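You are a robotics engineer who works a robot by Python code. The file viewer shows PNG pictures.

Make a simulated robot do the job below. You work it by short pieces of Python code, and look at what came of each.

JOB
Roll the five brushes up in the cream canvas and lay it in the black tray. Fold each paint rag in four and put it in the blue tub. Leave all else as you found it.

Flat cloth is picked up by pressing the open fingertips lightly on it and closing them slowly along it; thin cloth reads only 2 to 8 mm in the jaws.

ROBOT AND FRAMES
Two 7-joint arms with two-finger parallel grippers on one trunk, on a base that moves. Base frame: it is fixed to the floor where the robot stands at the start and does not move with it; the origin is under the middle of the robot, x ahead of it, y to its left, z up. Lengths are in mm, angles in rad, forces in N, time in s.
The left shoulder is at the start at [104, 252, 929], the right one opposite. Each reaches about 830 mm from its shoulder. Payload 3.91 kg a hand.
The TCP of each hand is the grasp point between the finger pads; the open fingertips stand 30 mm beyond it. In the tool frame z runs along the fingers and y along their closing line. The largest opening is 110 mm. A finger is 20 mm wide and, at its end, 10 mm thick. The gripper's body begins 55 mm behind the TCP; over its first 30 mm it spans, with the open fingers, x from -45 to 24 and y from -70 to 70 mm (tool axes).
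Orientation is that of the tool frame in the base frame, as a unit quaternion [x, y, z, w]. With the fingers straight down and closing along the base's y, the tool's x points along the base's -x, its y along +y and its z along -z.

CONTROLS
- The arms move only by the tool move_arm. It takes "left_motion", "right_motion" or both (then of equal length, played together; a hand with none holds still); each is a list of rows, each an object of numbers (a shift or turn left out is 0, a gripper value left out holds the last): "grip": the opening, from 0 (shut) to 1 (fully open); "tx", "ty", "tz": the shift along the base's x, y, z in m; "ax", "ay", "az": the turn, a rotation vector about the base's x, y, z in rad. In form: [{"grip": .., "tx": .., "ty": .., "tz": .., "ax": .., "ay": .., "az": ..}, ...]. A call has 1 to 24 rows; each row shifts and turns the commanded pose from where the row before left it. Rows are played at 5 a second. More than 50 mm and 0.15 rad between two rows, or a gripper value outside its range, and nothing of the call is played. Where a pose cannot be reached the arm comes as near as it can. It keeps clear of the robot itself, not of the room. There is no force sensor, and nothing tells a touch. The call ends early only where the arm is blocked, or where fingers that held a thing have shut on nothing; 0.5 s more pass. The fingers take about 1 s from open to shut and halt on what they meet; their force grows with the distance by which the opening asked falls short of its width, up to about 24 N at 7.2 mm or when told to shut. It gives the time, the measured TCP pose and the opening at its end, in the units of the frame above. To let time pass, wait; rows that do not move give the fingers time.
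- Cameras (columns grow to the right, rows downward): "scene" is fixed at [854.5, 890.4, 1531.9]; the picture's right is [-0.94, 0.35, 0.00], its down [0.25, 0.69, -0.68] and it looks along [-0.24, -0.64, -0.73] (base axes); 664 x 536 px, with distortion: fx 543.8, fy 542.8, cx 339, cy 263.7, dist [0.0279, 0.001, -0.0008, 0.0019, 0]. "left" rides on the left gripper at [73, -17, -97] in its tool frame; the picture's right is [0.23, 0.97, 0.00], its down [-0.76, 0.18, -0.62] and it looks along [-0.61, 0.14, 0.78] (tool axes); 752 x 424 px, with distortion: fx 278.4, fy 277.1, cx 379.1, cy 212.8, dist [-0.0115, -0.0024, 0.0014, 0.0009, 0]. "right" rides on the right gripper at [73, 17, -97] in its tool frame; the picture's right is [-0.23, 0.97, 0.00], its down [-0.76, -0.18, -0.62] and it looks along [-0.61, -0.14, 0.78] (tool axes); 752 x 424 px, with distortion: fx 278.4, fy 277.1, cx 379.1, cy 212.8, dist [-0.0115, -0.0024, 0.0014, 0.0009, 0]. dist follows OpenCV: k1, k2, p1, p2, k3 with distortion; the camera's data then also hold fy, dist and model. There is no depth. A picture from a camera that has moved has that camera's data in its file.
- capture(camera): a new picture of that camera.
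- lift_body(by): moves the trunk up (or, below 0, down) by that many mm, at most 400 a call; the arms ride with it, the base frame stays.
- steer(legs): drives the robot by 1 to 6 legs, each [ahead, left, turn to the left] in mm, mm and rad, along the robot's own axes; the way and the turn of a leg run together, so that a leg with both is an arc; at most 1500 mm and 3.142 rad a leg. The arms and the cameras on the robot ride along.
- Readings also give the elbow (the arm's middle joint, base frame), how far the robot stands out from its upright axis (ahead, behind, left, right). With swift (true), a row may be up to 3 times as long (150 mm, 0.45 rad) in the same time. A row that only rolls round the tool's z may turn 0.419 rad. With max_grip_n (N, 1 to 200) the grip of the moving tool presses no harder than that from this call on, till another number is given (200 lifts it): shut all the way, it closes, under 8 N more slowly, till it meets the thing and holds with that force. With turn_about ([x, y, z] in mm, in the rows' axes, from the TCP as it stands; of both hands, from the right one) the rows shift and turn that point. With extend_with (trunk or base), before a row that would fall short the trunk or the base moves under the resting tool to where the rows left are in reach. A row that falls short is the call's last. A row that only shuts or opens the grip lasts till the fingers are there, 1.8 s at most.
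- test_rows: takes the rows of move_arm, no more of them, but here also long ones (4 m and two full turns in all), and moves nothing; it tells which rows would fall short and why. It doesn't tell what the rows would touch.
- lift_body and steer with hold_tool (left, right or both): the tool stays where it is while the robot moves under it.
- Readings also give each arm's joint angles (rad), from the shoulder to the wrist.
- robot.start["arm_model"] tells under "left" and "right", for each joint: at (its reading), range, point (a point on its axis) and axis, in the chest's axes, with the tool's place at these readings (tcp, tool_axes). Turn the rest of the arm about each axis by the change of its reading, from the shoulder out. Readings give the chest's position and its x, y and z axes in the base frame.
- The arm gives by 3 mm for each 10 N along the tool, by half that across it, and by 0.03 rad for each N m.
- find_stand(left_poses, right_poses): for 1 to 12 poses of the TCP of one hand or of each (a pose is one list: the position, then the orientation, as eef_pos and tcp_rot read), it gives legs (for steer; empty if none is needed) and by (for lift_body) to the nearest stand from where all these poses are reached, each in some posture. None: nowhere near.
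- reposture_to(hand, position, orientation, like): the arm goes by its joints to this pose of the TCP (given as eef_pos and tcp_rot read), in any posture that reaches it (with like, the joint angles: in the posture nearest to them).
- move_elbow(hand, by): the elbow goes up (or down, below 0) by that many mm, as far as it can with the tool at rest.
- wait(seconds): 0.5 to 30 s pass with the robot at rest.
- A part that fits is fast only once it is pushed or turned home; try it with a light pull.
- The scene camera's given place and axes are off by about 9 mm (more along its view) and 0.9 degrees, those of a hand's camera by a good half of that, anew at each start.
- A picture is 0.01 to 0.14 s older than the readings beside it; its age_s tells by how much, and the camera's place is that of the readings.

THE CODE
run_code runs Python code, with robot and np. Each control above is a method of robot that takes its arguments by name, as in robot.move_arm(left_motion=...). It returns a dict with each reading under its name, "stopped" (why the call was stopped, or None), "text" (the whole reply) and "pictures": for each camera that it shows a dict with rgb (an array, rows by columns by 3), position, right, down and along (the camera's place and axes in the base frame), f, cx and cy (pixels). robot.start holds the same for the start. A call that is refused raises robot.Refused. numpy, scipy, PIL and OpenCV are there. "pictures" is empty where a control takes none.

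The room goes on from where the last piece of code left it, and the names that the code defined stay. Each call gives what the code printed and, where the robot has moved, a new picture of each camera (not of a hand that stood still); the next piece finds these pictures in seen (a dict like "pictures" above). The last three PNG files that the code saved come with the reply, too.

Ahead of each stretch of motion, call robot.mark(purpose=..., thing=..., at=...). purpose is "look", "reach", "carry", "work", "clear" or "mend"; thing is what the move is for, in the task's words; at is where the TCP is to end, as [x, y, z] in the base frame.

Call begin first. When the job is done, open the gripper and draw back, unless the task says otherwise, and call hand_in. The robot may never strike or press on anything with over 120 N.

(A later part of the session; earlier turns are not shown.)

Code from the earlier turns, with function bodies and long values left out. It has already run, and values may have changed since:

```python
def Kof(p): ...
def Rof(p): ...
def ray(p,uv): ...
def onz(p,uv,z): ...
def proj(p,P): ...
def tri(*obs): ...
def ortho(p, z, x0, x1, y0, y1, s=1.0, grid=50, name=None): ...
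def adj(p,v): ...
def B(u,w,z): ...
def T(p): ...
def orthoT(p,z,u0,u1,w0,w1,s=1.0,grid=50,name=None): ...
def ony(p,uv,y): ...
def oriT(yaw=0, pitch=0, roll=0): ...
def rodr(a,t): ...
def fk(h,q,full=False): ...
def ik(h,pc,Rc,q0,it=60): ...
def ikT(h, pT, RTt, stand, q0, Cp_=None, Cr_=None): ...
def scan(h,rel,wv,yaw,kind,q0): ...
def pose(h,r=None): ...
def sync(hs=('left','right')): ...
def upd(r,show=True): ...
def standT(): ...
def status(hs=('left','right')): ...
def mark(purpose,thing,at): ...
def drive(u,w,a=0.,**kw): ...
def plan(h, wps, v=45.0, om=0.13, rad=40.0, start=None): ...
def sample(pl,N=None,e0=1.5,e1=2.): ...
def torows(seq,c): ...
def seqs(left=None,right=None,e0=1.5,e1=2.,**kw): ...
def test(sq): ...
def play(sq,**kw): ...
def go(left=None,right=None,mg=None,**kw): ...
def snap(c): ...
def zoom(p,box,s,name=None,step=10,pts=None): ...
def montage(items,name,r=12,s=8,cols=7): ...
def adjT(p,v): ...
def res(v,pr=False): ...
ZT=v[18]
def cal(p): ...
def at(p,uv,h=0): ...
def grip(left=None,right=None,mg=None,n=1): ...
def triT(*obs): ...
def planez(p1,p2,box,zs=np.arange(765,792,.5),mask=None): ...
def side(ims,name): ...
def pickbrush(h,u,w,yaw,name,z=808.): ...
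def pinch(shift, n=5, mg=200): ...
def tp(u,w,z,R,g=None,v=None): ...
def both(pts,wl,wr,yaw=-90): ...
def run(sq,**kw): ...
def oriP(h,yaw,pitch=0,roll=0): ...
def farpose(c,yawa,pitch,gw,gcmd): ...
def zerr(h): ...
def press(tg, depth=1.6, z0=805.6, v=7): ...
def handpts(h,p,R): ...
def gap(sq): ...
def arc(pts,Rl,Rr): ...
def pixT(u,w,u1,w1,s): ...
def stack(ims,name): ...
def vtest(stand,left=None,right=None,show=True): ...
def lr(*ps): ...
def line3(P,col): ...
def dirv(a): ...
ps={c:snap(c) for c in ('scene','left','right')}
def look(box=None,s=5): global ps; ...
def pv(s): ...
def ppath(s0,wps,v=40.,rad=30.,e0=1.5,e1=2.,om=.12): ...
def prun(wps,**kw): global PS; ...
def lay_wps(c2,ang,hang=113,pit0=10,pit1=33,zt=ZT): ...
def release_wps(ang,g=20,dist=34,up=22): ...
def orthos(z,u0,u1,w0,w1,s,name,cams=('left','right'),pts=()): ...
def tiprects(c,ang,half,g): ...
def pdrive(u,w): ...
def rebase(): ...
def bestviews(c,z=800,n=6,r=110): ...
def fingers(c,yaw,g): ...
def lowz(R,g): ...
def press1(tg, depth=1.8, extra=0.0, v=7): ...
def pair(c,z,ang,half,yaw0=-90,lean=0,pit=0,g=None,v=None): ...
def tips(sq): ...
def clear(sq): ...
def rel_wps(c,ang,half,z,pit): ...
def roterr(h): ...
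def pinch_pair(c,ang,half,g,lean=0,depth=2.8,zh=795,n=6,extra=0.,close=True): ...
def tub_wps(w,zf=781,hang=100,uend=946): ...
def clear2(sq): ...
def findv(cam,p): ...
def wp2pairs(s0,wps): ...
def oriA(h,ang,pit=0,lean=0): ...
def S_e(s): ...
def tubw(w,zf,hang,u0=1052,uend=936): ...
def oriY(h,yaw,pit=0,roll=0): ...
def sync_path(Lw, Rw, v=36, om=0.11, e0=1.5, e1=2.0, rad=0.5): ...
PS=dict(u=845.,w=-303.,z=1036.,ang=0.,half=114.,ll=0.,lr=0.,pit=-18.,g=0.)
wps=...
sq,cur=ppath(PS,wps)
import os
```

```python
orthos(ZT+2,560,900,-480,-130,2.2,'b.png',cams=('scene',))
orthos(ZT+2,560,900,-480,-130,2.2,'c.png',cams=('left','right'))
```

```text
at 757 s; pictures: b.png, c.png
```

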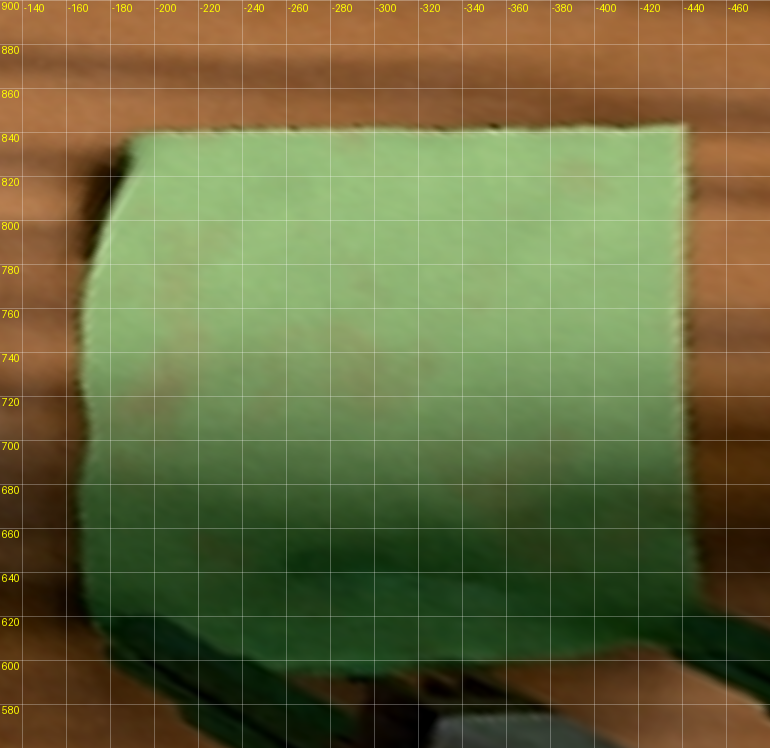

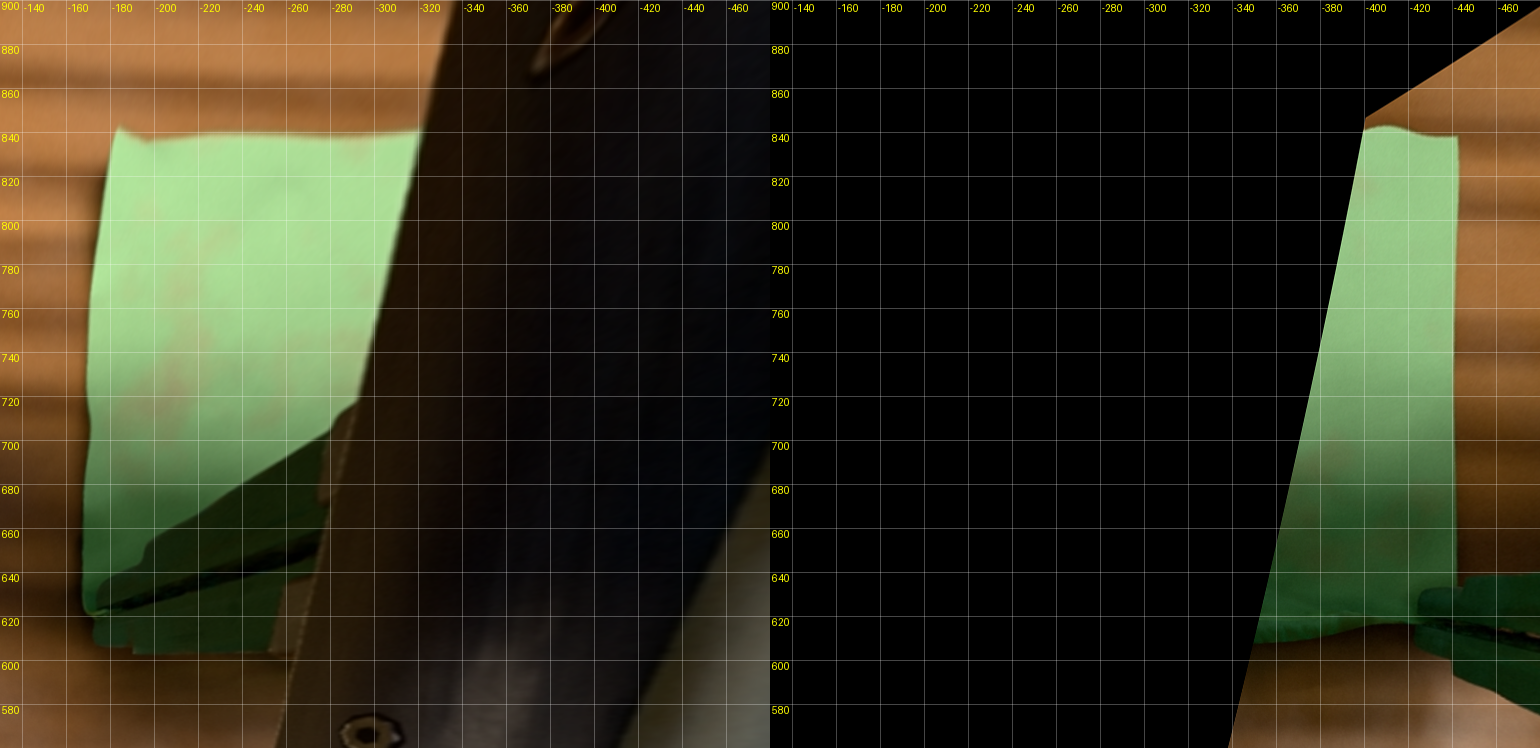

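```python
wps=[dict(g=34,z=792.,v=1),dict(u=614.,half=150.,z=806.,pit=-10.,v=14),dict(u=645.,half=144.,z=838.,pit=-5.,g=44,v=28),dict(u=703.,w=-304.5,half=127.,z=806.,pit=0.,g=52,v=28)]
sq,cur=ppath(PS,wps,rad=20);print(len(sq['left']),test(sq),gap(sq),clear(sq))
mark('clear','green paint rag',(703,-304,836))
prun(wps,rad=20);status()
look((120,80,390,290),3.5)
orthos(ZT+2,540,880,-480,-130,2.2,'b.png',cams=('scene',),pts=tiprects((703,-304.5),0,127,52))
orthos(ZT+2,540,880,-480,-130,2.2,'c.png',cams=('left','right'),pts=tiprects((703,-304.5),0,127,52))
```

```text
13 every row is in reach 112 {'table': 80, 'tray': 179, 'tub': 293}
rows 13 gap 112
left at [ 702.7 -175.9  837.5] err [-0.6  1.6  1.5] rot err [0.002 0.    0.008] w 51.8 q [ 2.4   0.62 -1.43  2.    1.78 -1.73 -0.16] elb [625. 117. 974.]
right at [ 702.5 -431.2  835.9] err [-0.6  0.3 -0.1] rot err [-0.003 -0.001 -0.003] w 52.4 q [ 2.49  0.62 -1.54  2.   -1.33  1.65 -0.19] elb [ 617. -726.  996.]
t 760.1 stand [ 232.722 -303.652   -0.009] chest [ 322.7 -303.4  942.5]
at 760 s; pictures: scene, right, left, a.png, b.png, c.png
```

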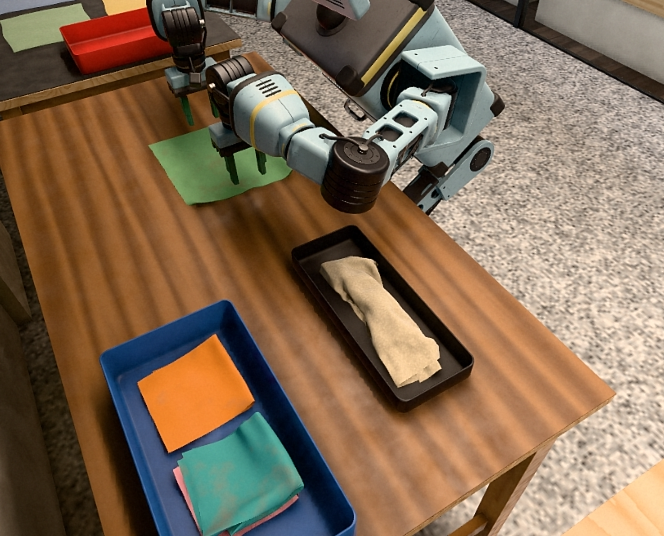

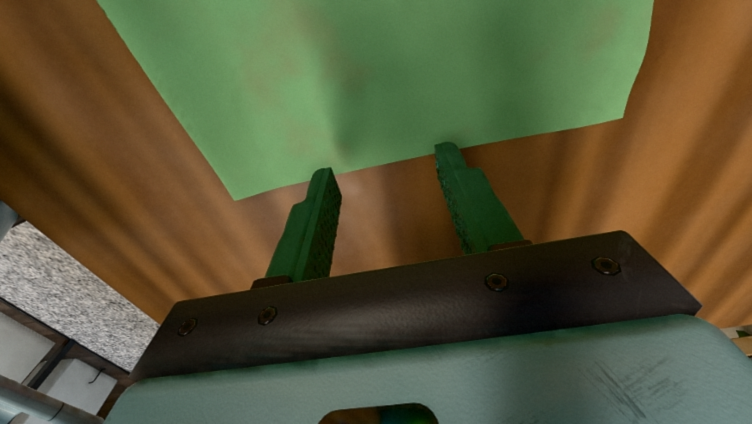

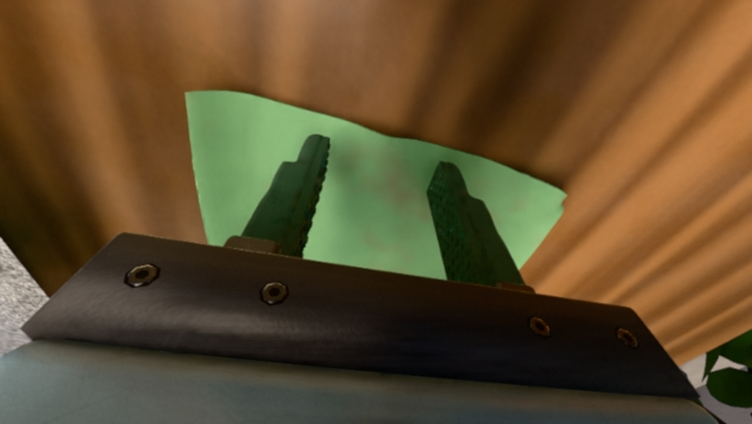

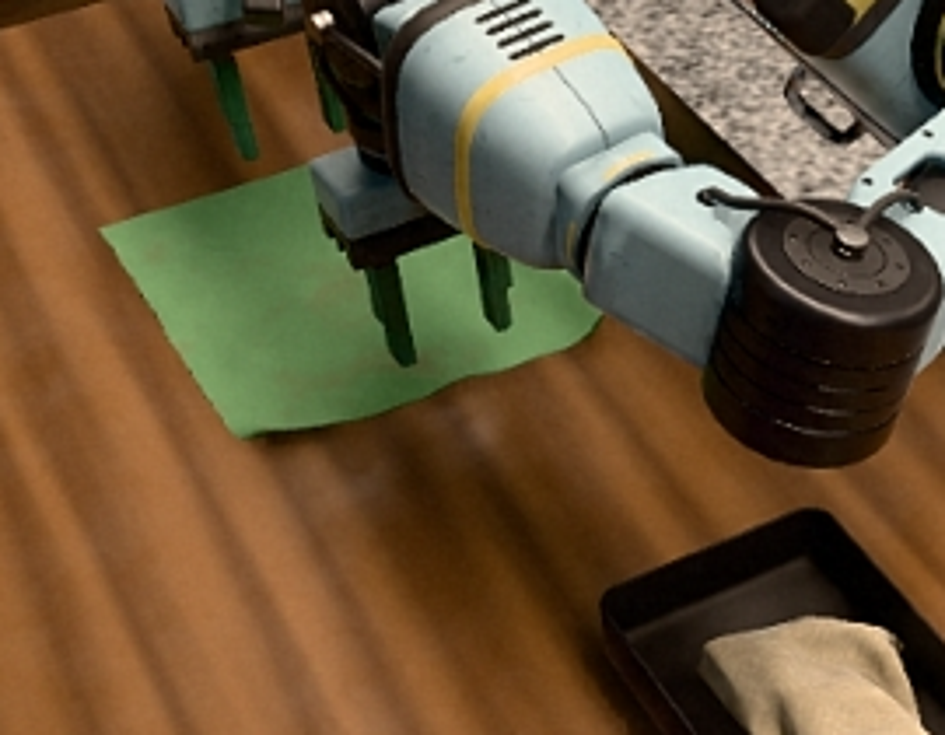

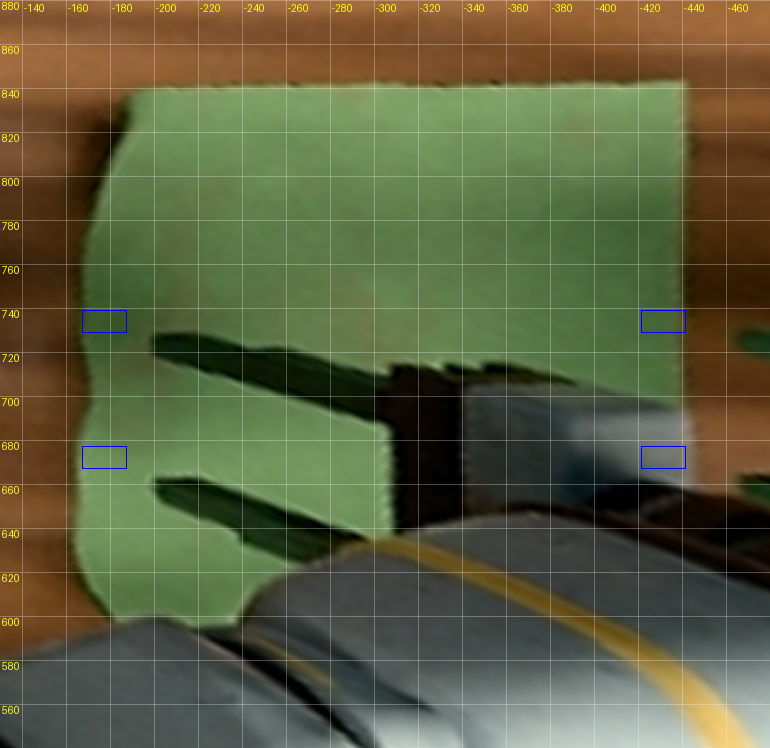

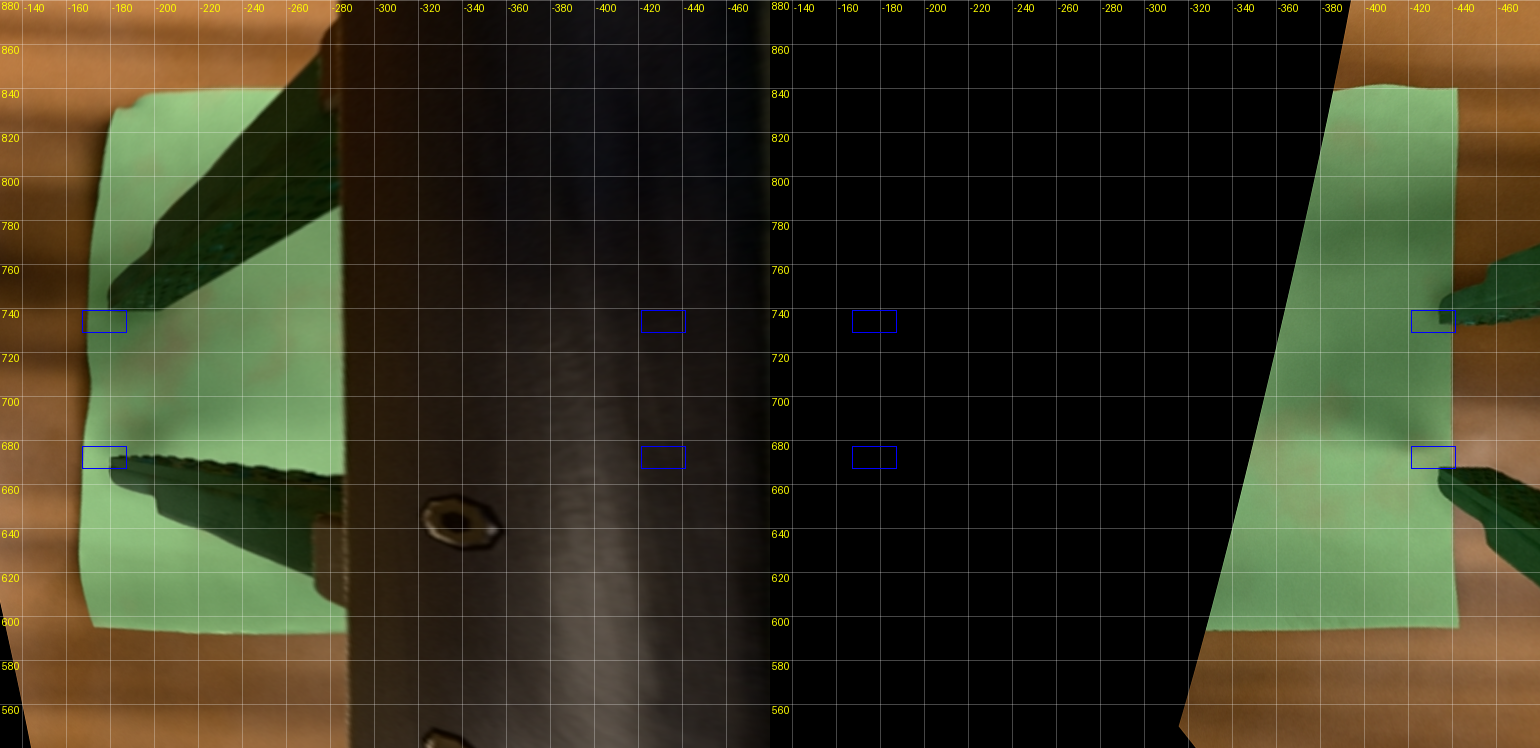

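```python
mark('reach','green paint rag (first fold)',(703,-305,807))
pinch_pair((703,-305),0,125.5,52,depth=2.7)
PS=dict(u=703.,w=-305.,z=777.,ang=0.,half=125.5,ll=0.,lr=0.,pit=0.,g=0.)
look((120,80,390,290),3.5)
```

```text
give {'left': 3.1, 'right': 2.5} z {'left': 808.7, 'right': 808.1} tilt {'left': -0.0013, 'right': 0.0028}
left at [ 703.  -177.6  808.7] err [-0.3  1.9  4.2] rot err [ 0.001 -0.001  0.015] w 2.7 q [ 2.34  0.63 -1.45  2.02  1.71 -1.69 -0.15] elb [626. 119. 957.]
right at [ 702.5 -430.8  808. ] err [-0.6 -0.3  2.8] rot err [0.    0.001 0.005] w 8.0 q [ 2.44  0.62 -1.56  2.01 -1.39  1.61 -0.19] elb [ 619. -727.  980.]
t 769.9 stand [ 232.722 -303.652   -0.009] chest [ 322.  -303.4  942.5]
at 770 s; pictures: scene, right, left, a.png
```

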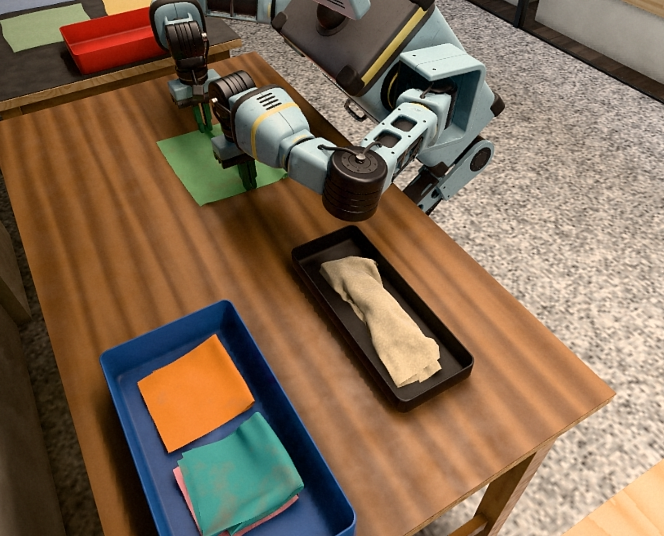

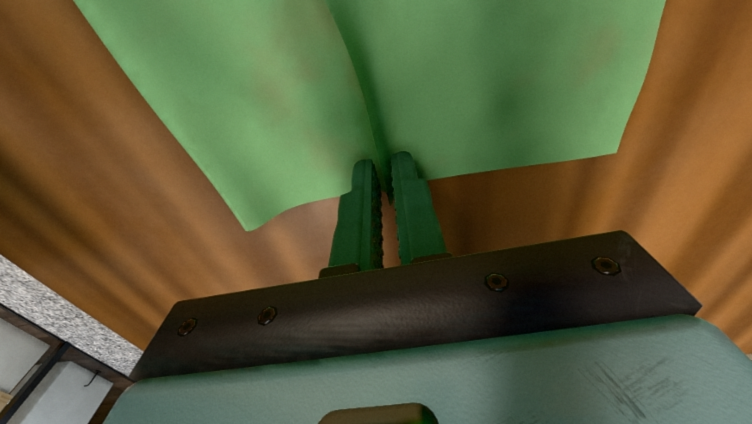

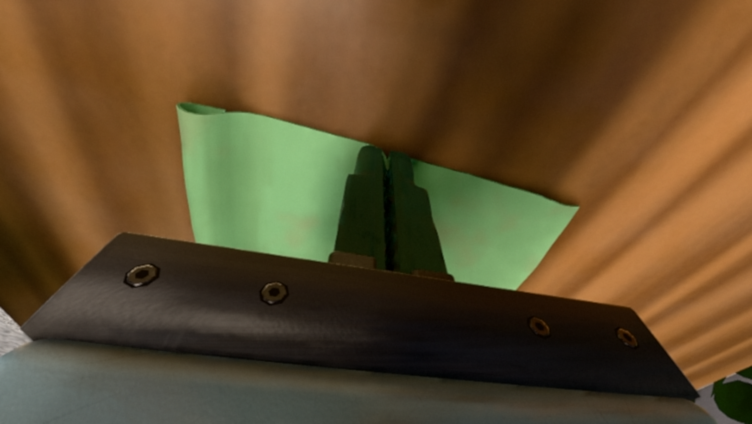

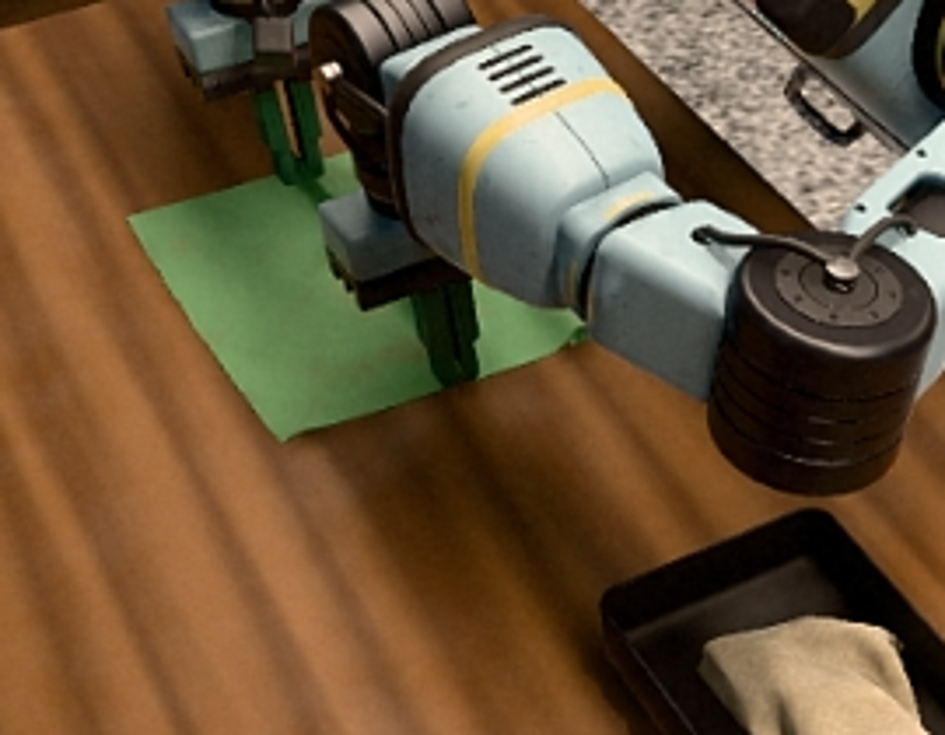

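```python
mark('work','green paint rag (first fold)',(703,-305,830))
prun([dict(z=800.,v=8)]);status()
look((120,80,390,290),3.5)
```

```text
rows 5 gap 113
left at [ 702.8 -177.5  832.1] err [-0.4  2.   2.1] rot err [0.001 0.002 0.012] w 2.7 q [ 2.38  0.62 -1.42  2.    1.77 -1.74 -0.15] elb [627. 115. 967.]
right at [ 703.2 -430.5  830.4] err [0.2 0.  0.4] rot err [0.    0.001 0.002] w 2.7 q [ 2.49  0.62 -1.55  2.   -1.33  1.64 -0.19] elb [ 617. -726.  994.]
t 771.4 stand [ 232.722 -303.652   -0.009] chest [ 323.5 -303.7  940.9]
at 771 s; pictures: scene, right, left, a.png
```

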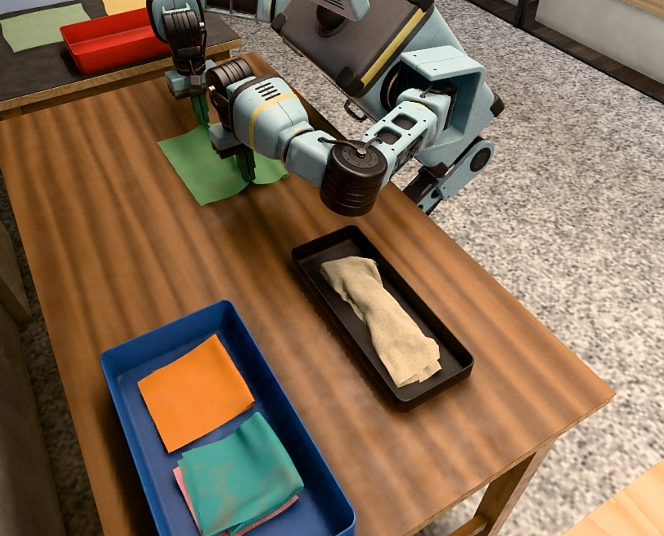

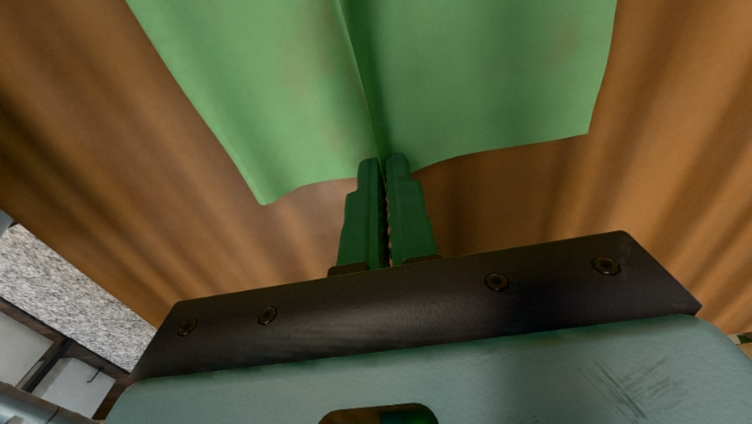

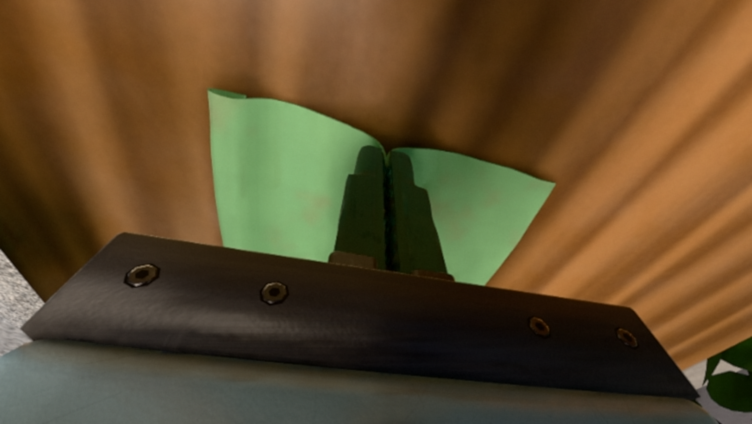

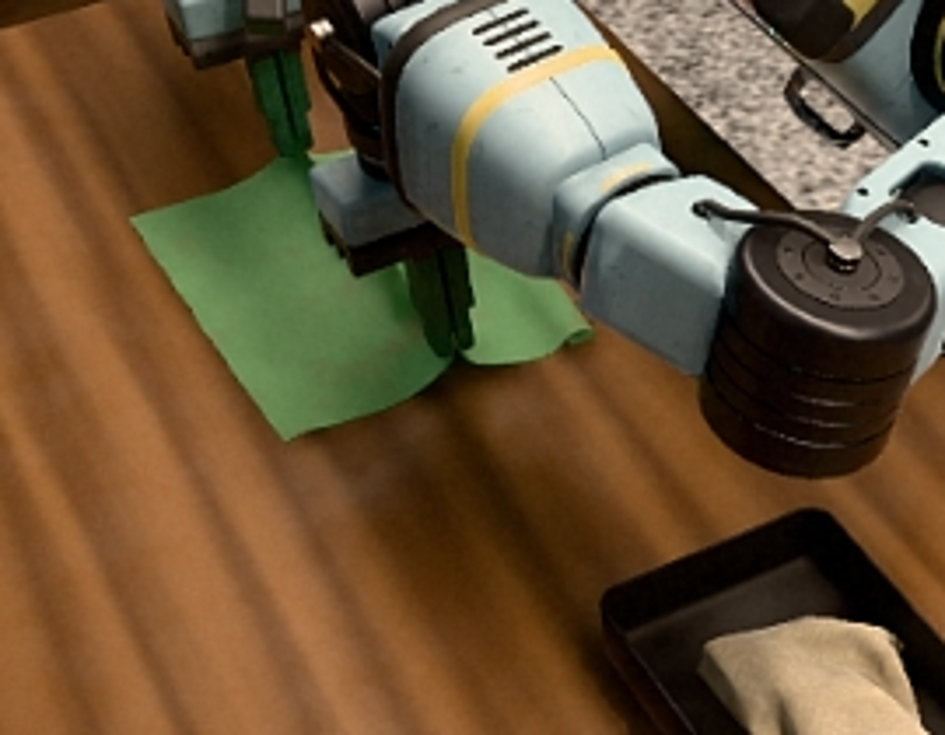

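```python
c0=np.array([644.,-450.]);d=dirv(42)
wps=[dict(z=918.,v=28),dict(c=c0,z=930.,ang=42.,pit=6.,v=34)]
wl=[dict(c=c0+12*d,z=ZT+127,pit=9,v=20),dict(c=c0+34*d,z=ZT+111,pit=13,v=20),dict(c=c0+104*d,z=ZT+45,pit=25,v=22),dict(c=c0+148*d,z=ZT+13,pit=32,v=16)]
sq,cur=ppath(PS,wps+wl);print(len(sq['left']),test(sq),gap(sq),clear(sq))
mark('work','green paint rag (first fold)',(c0[0],c0[1],960))
prun(wps);status()
look((100,20,370,230),3.5)
```

```text
23 every row is in reach 113 {'table': 47, 'tray': 199, 'tub': 296}
rows 13 gap 113
left at [ 563.6 -350.1  960.9] err [1.  4.4 1.1] rot err [ 0.004  0.002 -0.   ] w 2.5 q [ 2.74  0.13 -1.32  1.85  2.19 -1.62  1.  ] elb [ 632.  -38. 1091.]
right at [ 730.5 -540.5  959.8] err [ 0.2  0.6 -0. ] rot err [-0.005 -0.002  0.   ] w 2.7 q [ 2.67  0.74 -1.46  1.72 -1.17  2.01 -1.24] elb [ 577. -761. 1038.]
t 774.4 stand [ 232.722 -303.652   -0.009] chest [ 323.1 -303.3  941.8]
at 775 s; pictures: scene, right, left, a.png
```

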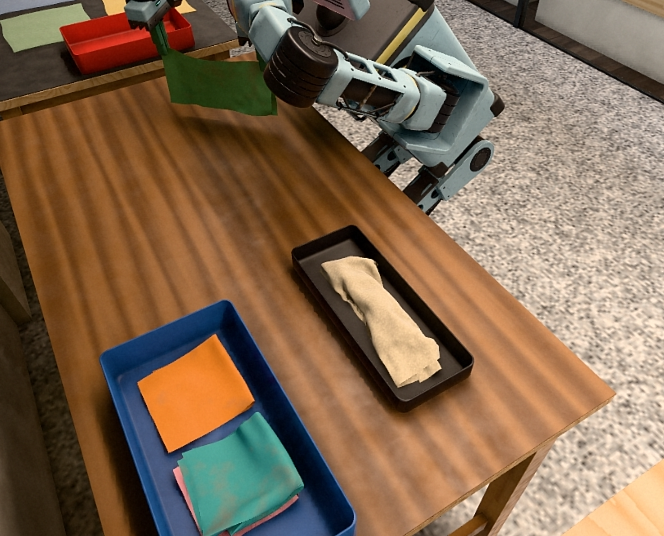

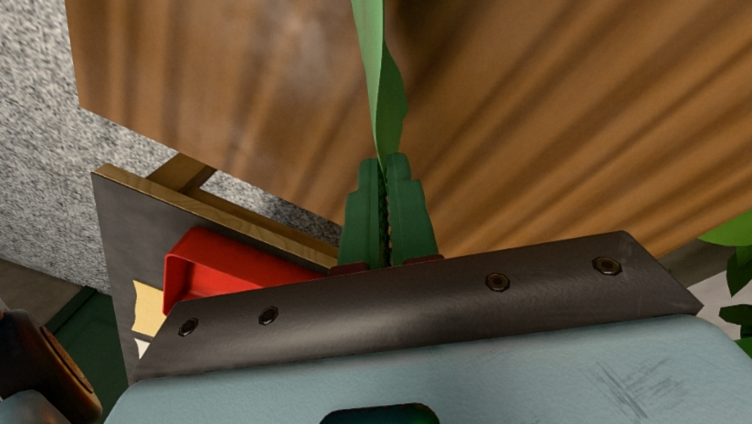

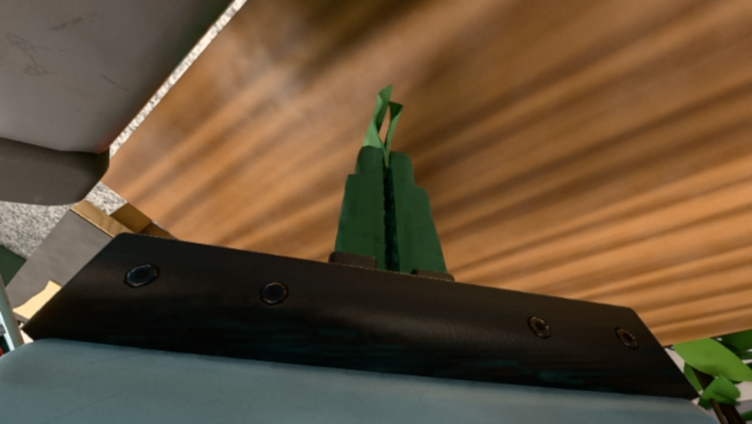

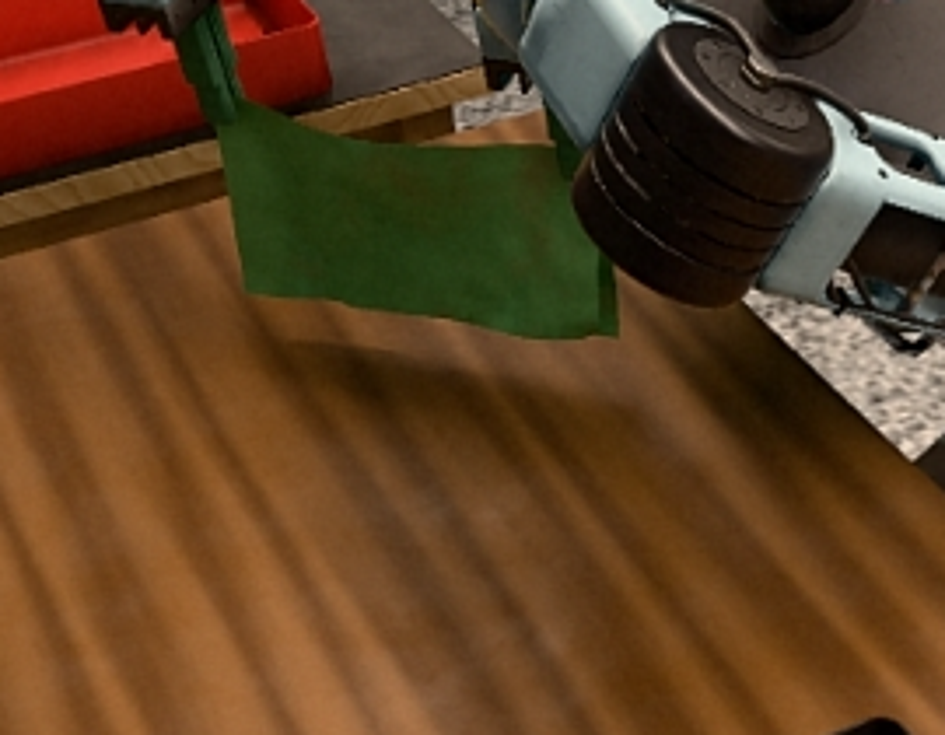

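```python
print(triT((ps['scene'],(276.5,116)),(ps['left'],(391,85))))
mark('work','green paint rag (first fold)',(*(c0+148*d),817))
prun(wl);status()
look((100,60,370,270),3.5)
orthos(ZT+3,500,880,-560,-200,2.2,'b.png',cams=('scene',))
orthos(ZT+3,500,880,-560,-200,2.2,'c.png',cams=('left','right'))
```

```text
(array([ 548.7, -348.9,  808.5]), [0.7, 0.7])
rows 13 gap 113
left at [ 683.2 -242.6  816.8] err [1.2 4.3 1.1] rot err [ 0.006 -0.004 -0.005] w 2.5 q [ 2.19  0.57 -1.32  1.83  2.07 -1.55  0.46] elb [638. 101. 912.]
right at [ 850.1 -433.6  816.1] err [ 0.3 -0.   0.2] rot err [-0.002  0.     0.001] w 2.7 q [ 2.51 -0.01 -2.03  0.73 -1.12  2.02 -1.67] elb [ 663. -529.  995.]
t 778.1 stand [ 232.623 -303.634   -0.009] chest [ 323.5 -303.5  940.2]
at 778 s; pictures: scene, right, left, a.png, b.png, c.png
```

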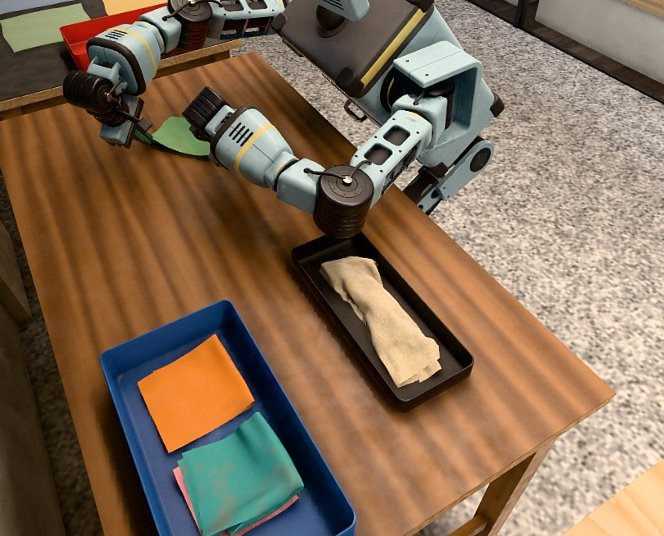

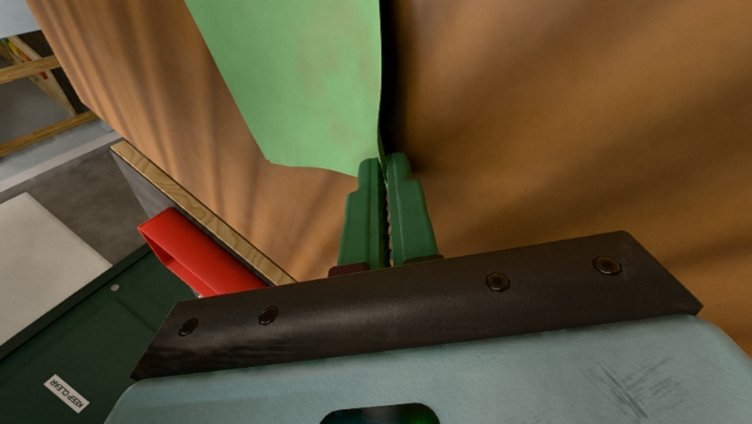

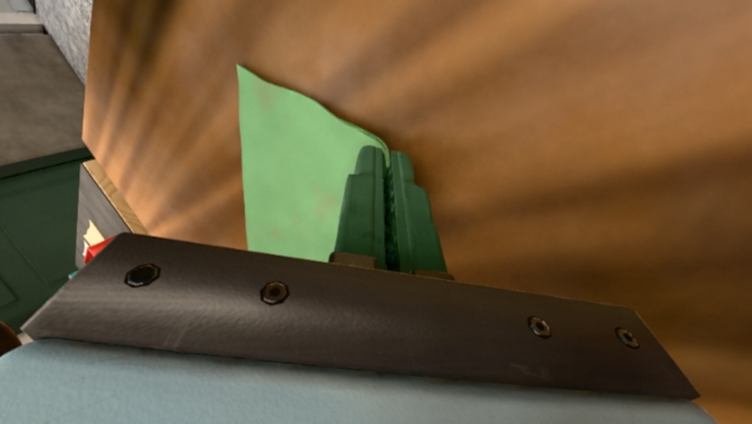

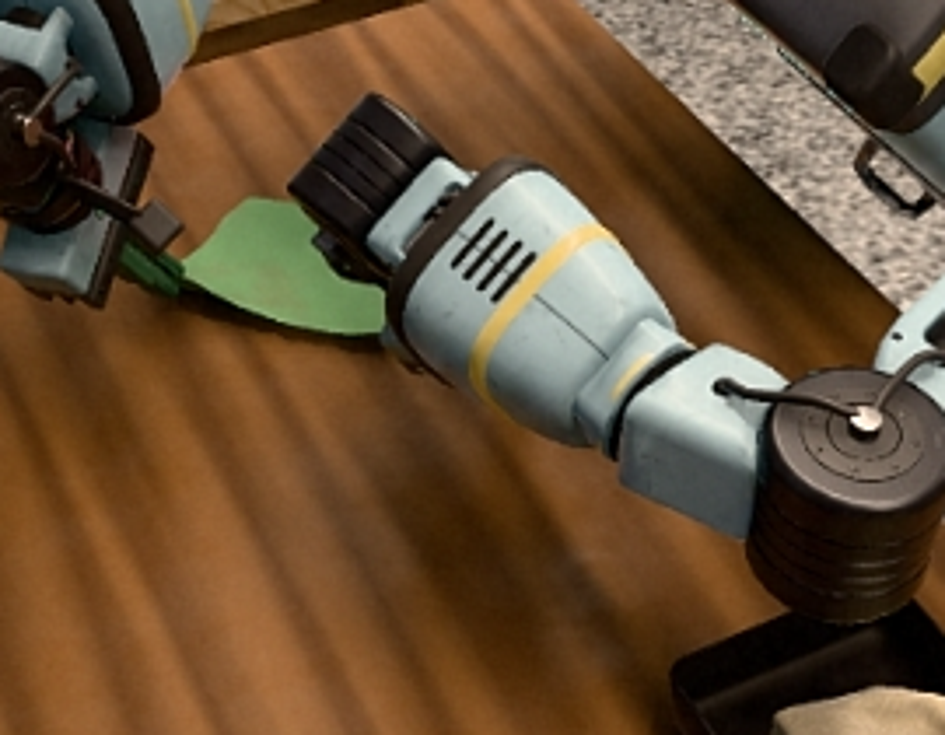

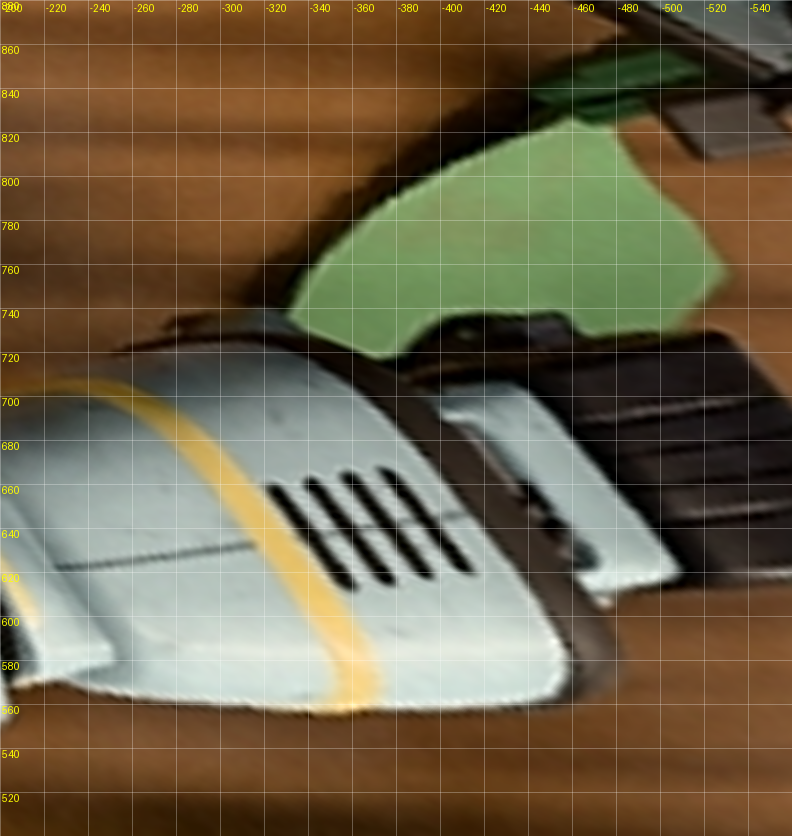

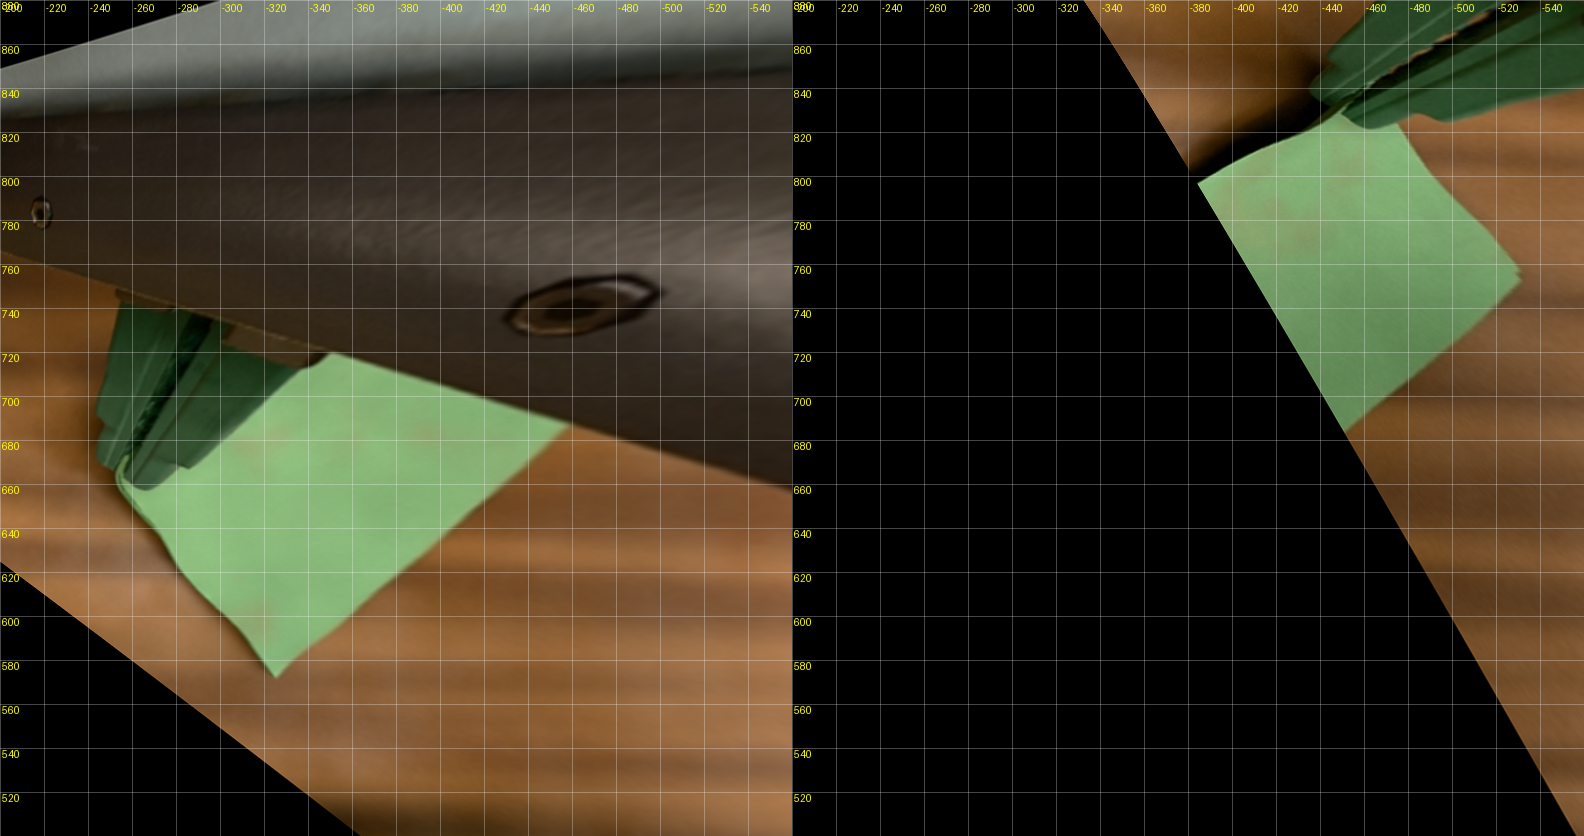

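```python
ce=c0+148*d;cs=ce-50*d
wps=rel_wps(ce,42,125.5,790.4,32)+[dict(c=cs,z=862,ang=-3,half=92,ll=6,lr=12,pit=0,g=50),dict(z=832,ang=-48,half=58,ll=10,lr=21,g=62)]
sq,cur=ppath(PS,wps);print(len(sq['left']),test(sq),gap(sq),clear(sq))
mark('clear','green paint rag',(*cs,862))
prun(wps);status()
look((100,60,370,270),3.5)
orthos(ZT+3,520,880,-560,-200,2.2,'b.png',cams=('scene',))
orthos(ZT+3,520,880,-560,-200,2.2,'c.png',cams=('left','right'))
```

```text
23 every row is in reach 58 {'table': 47, 'tray': 228, 'tub': 309}
rows 23 gap 58
left at [ 765.1 -338.2  863.1] err [1.1 4.1 1.6] rot err [ 0.003 -0.002 -0.   ] w 60.1 q [ 2.34  0.11 -1.3   1.35  1.75 -1.79 -1.11] elb [672. -47. 963.]
right at [ 665.6 -430.2  859.8] err [-0.1  0.3 -0.2] rot err [ 0.    -0.     0.003] w 62.7 q [ 2.61  0.82 -1.54  2.33 -1.47  1.35  0.8 ] elb [ 569. -781. 1014.]
t 783.4 stand [ 232.722 -303.652   -0.009] chest [ 323.  -303.5  941.9]
at 783 s; pictures: scene, right, left, a.png, b.png, c.png
```

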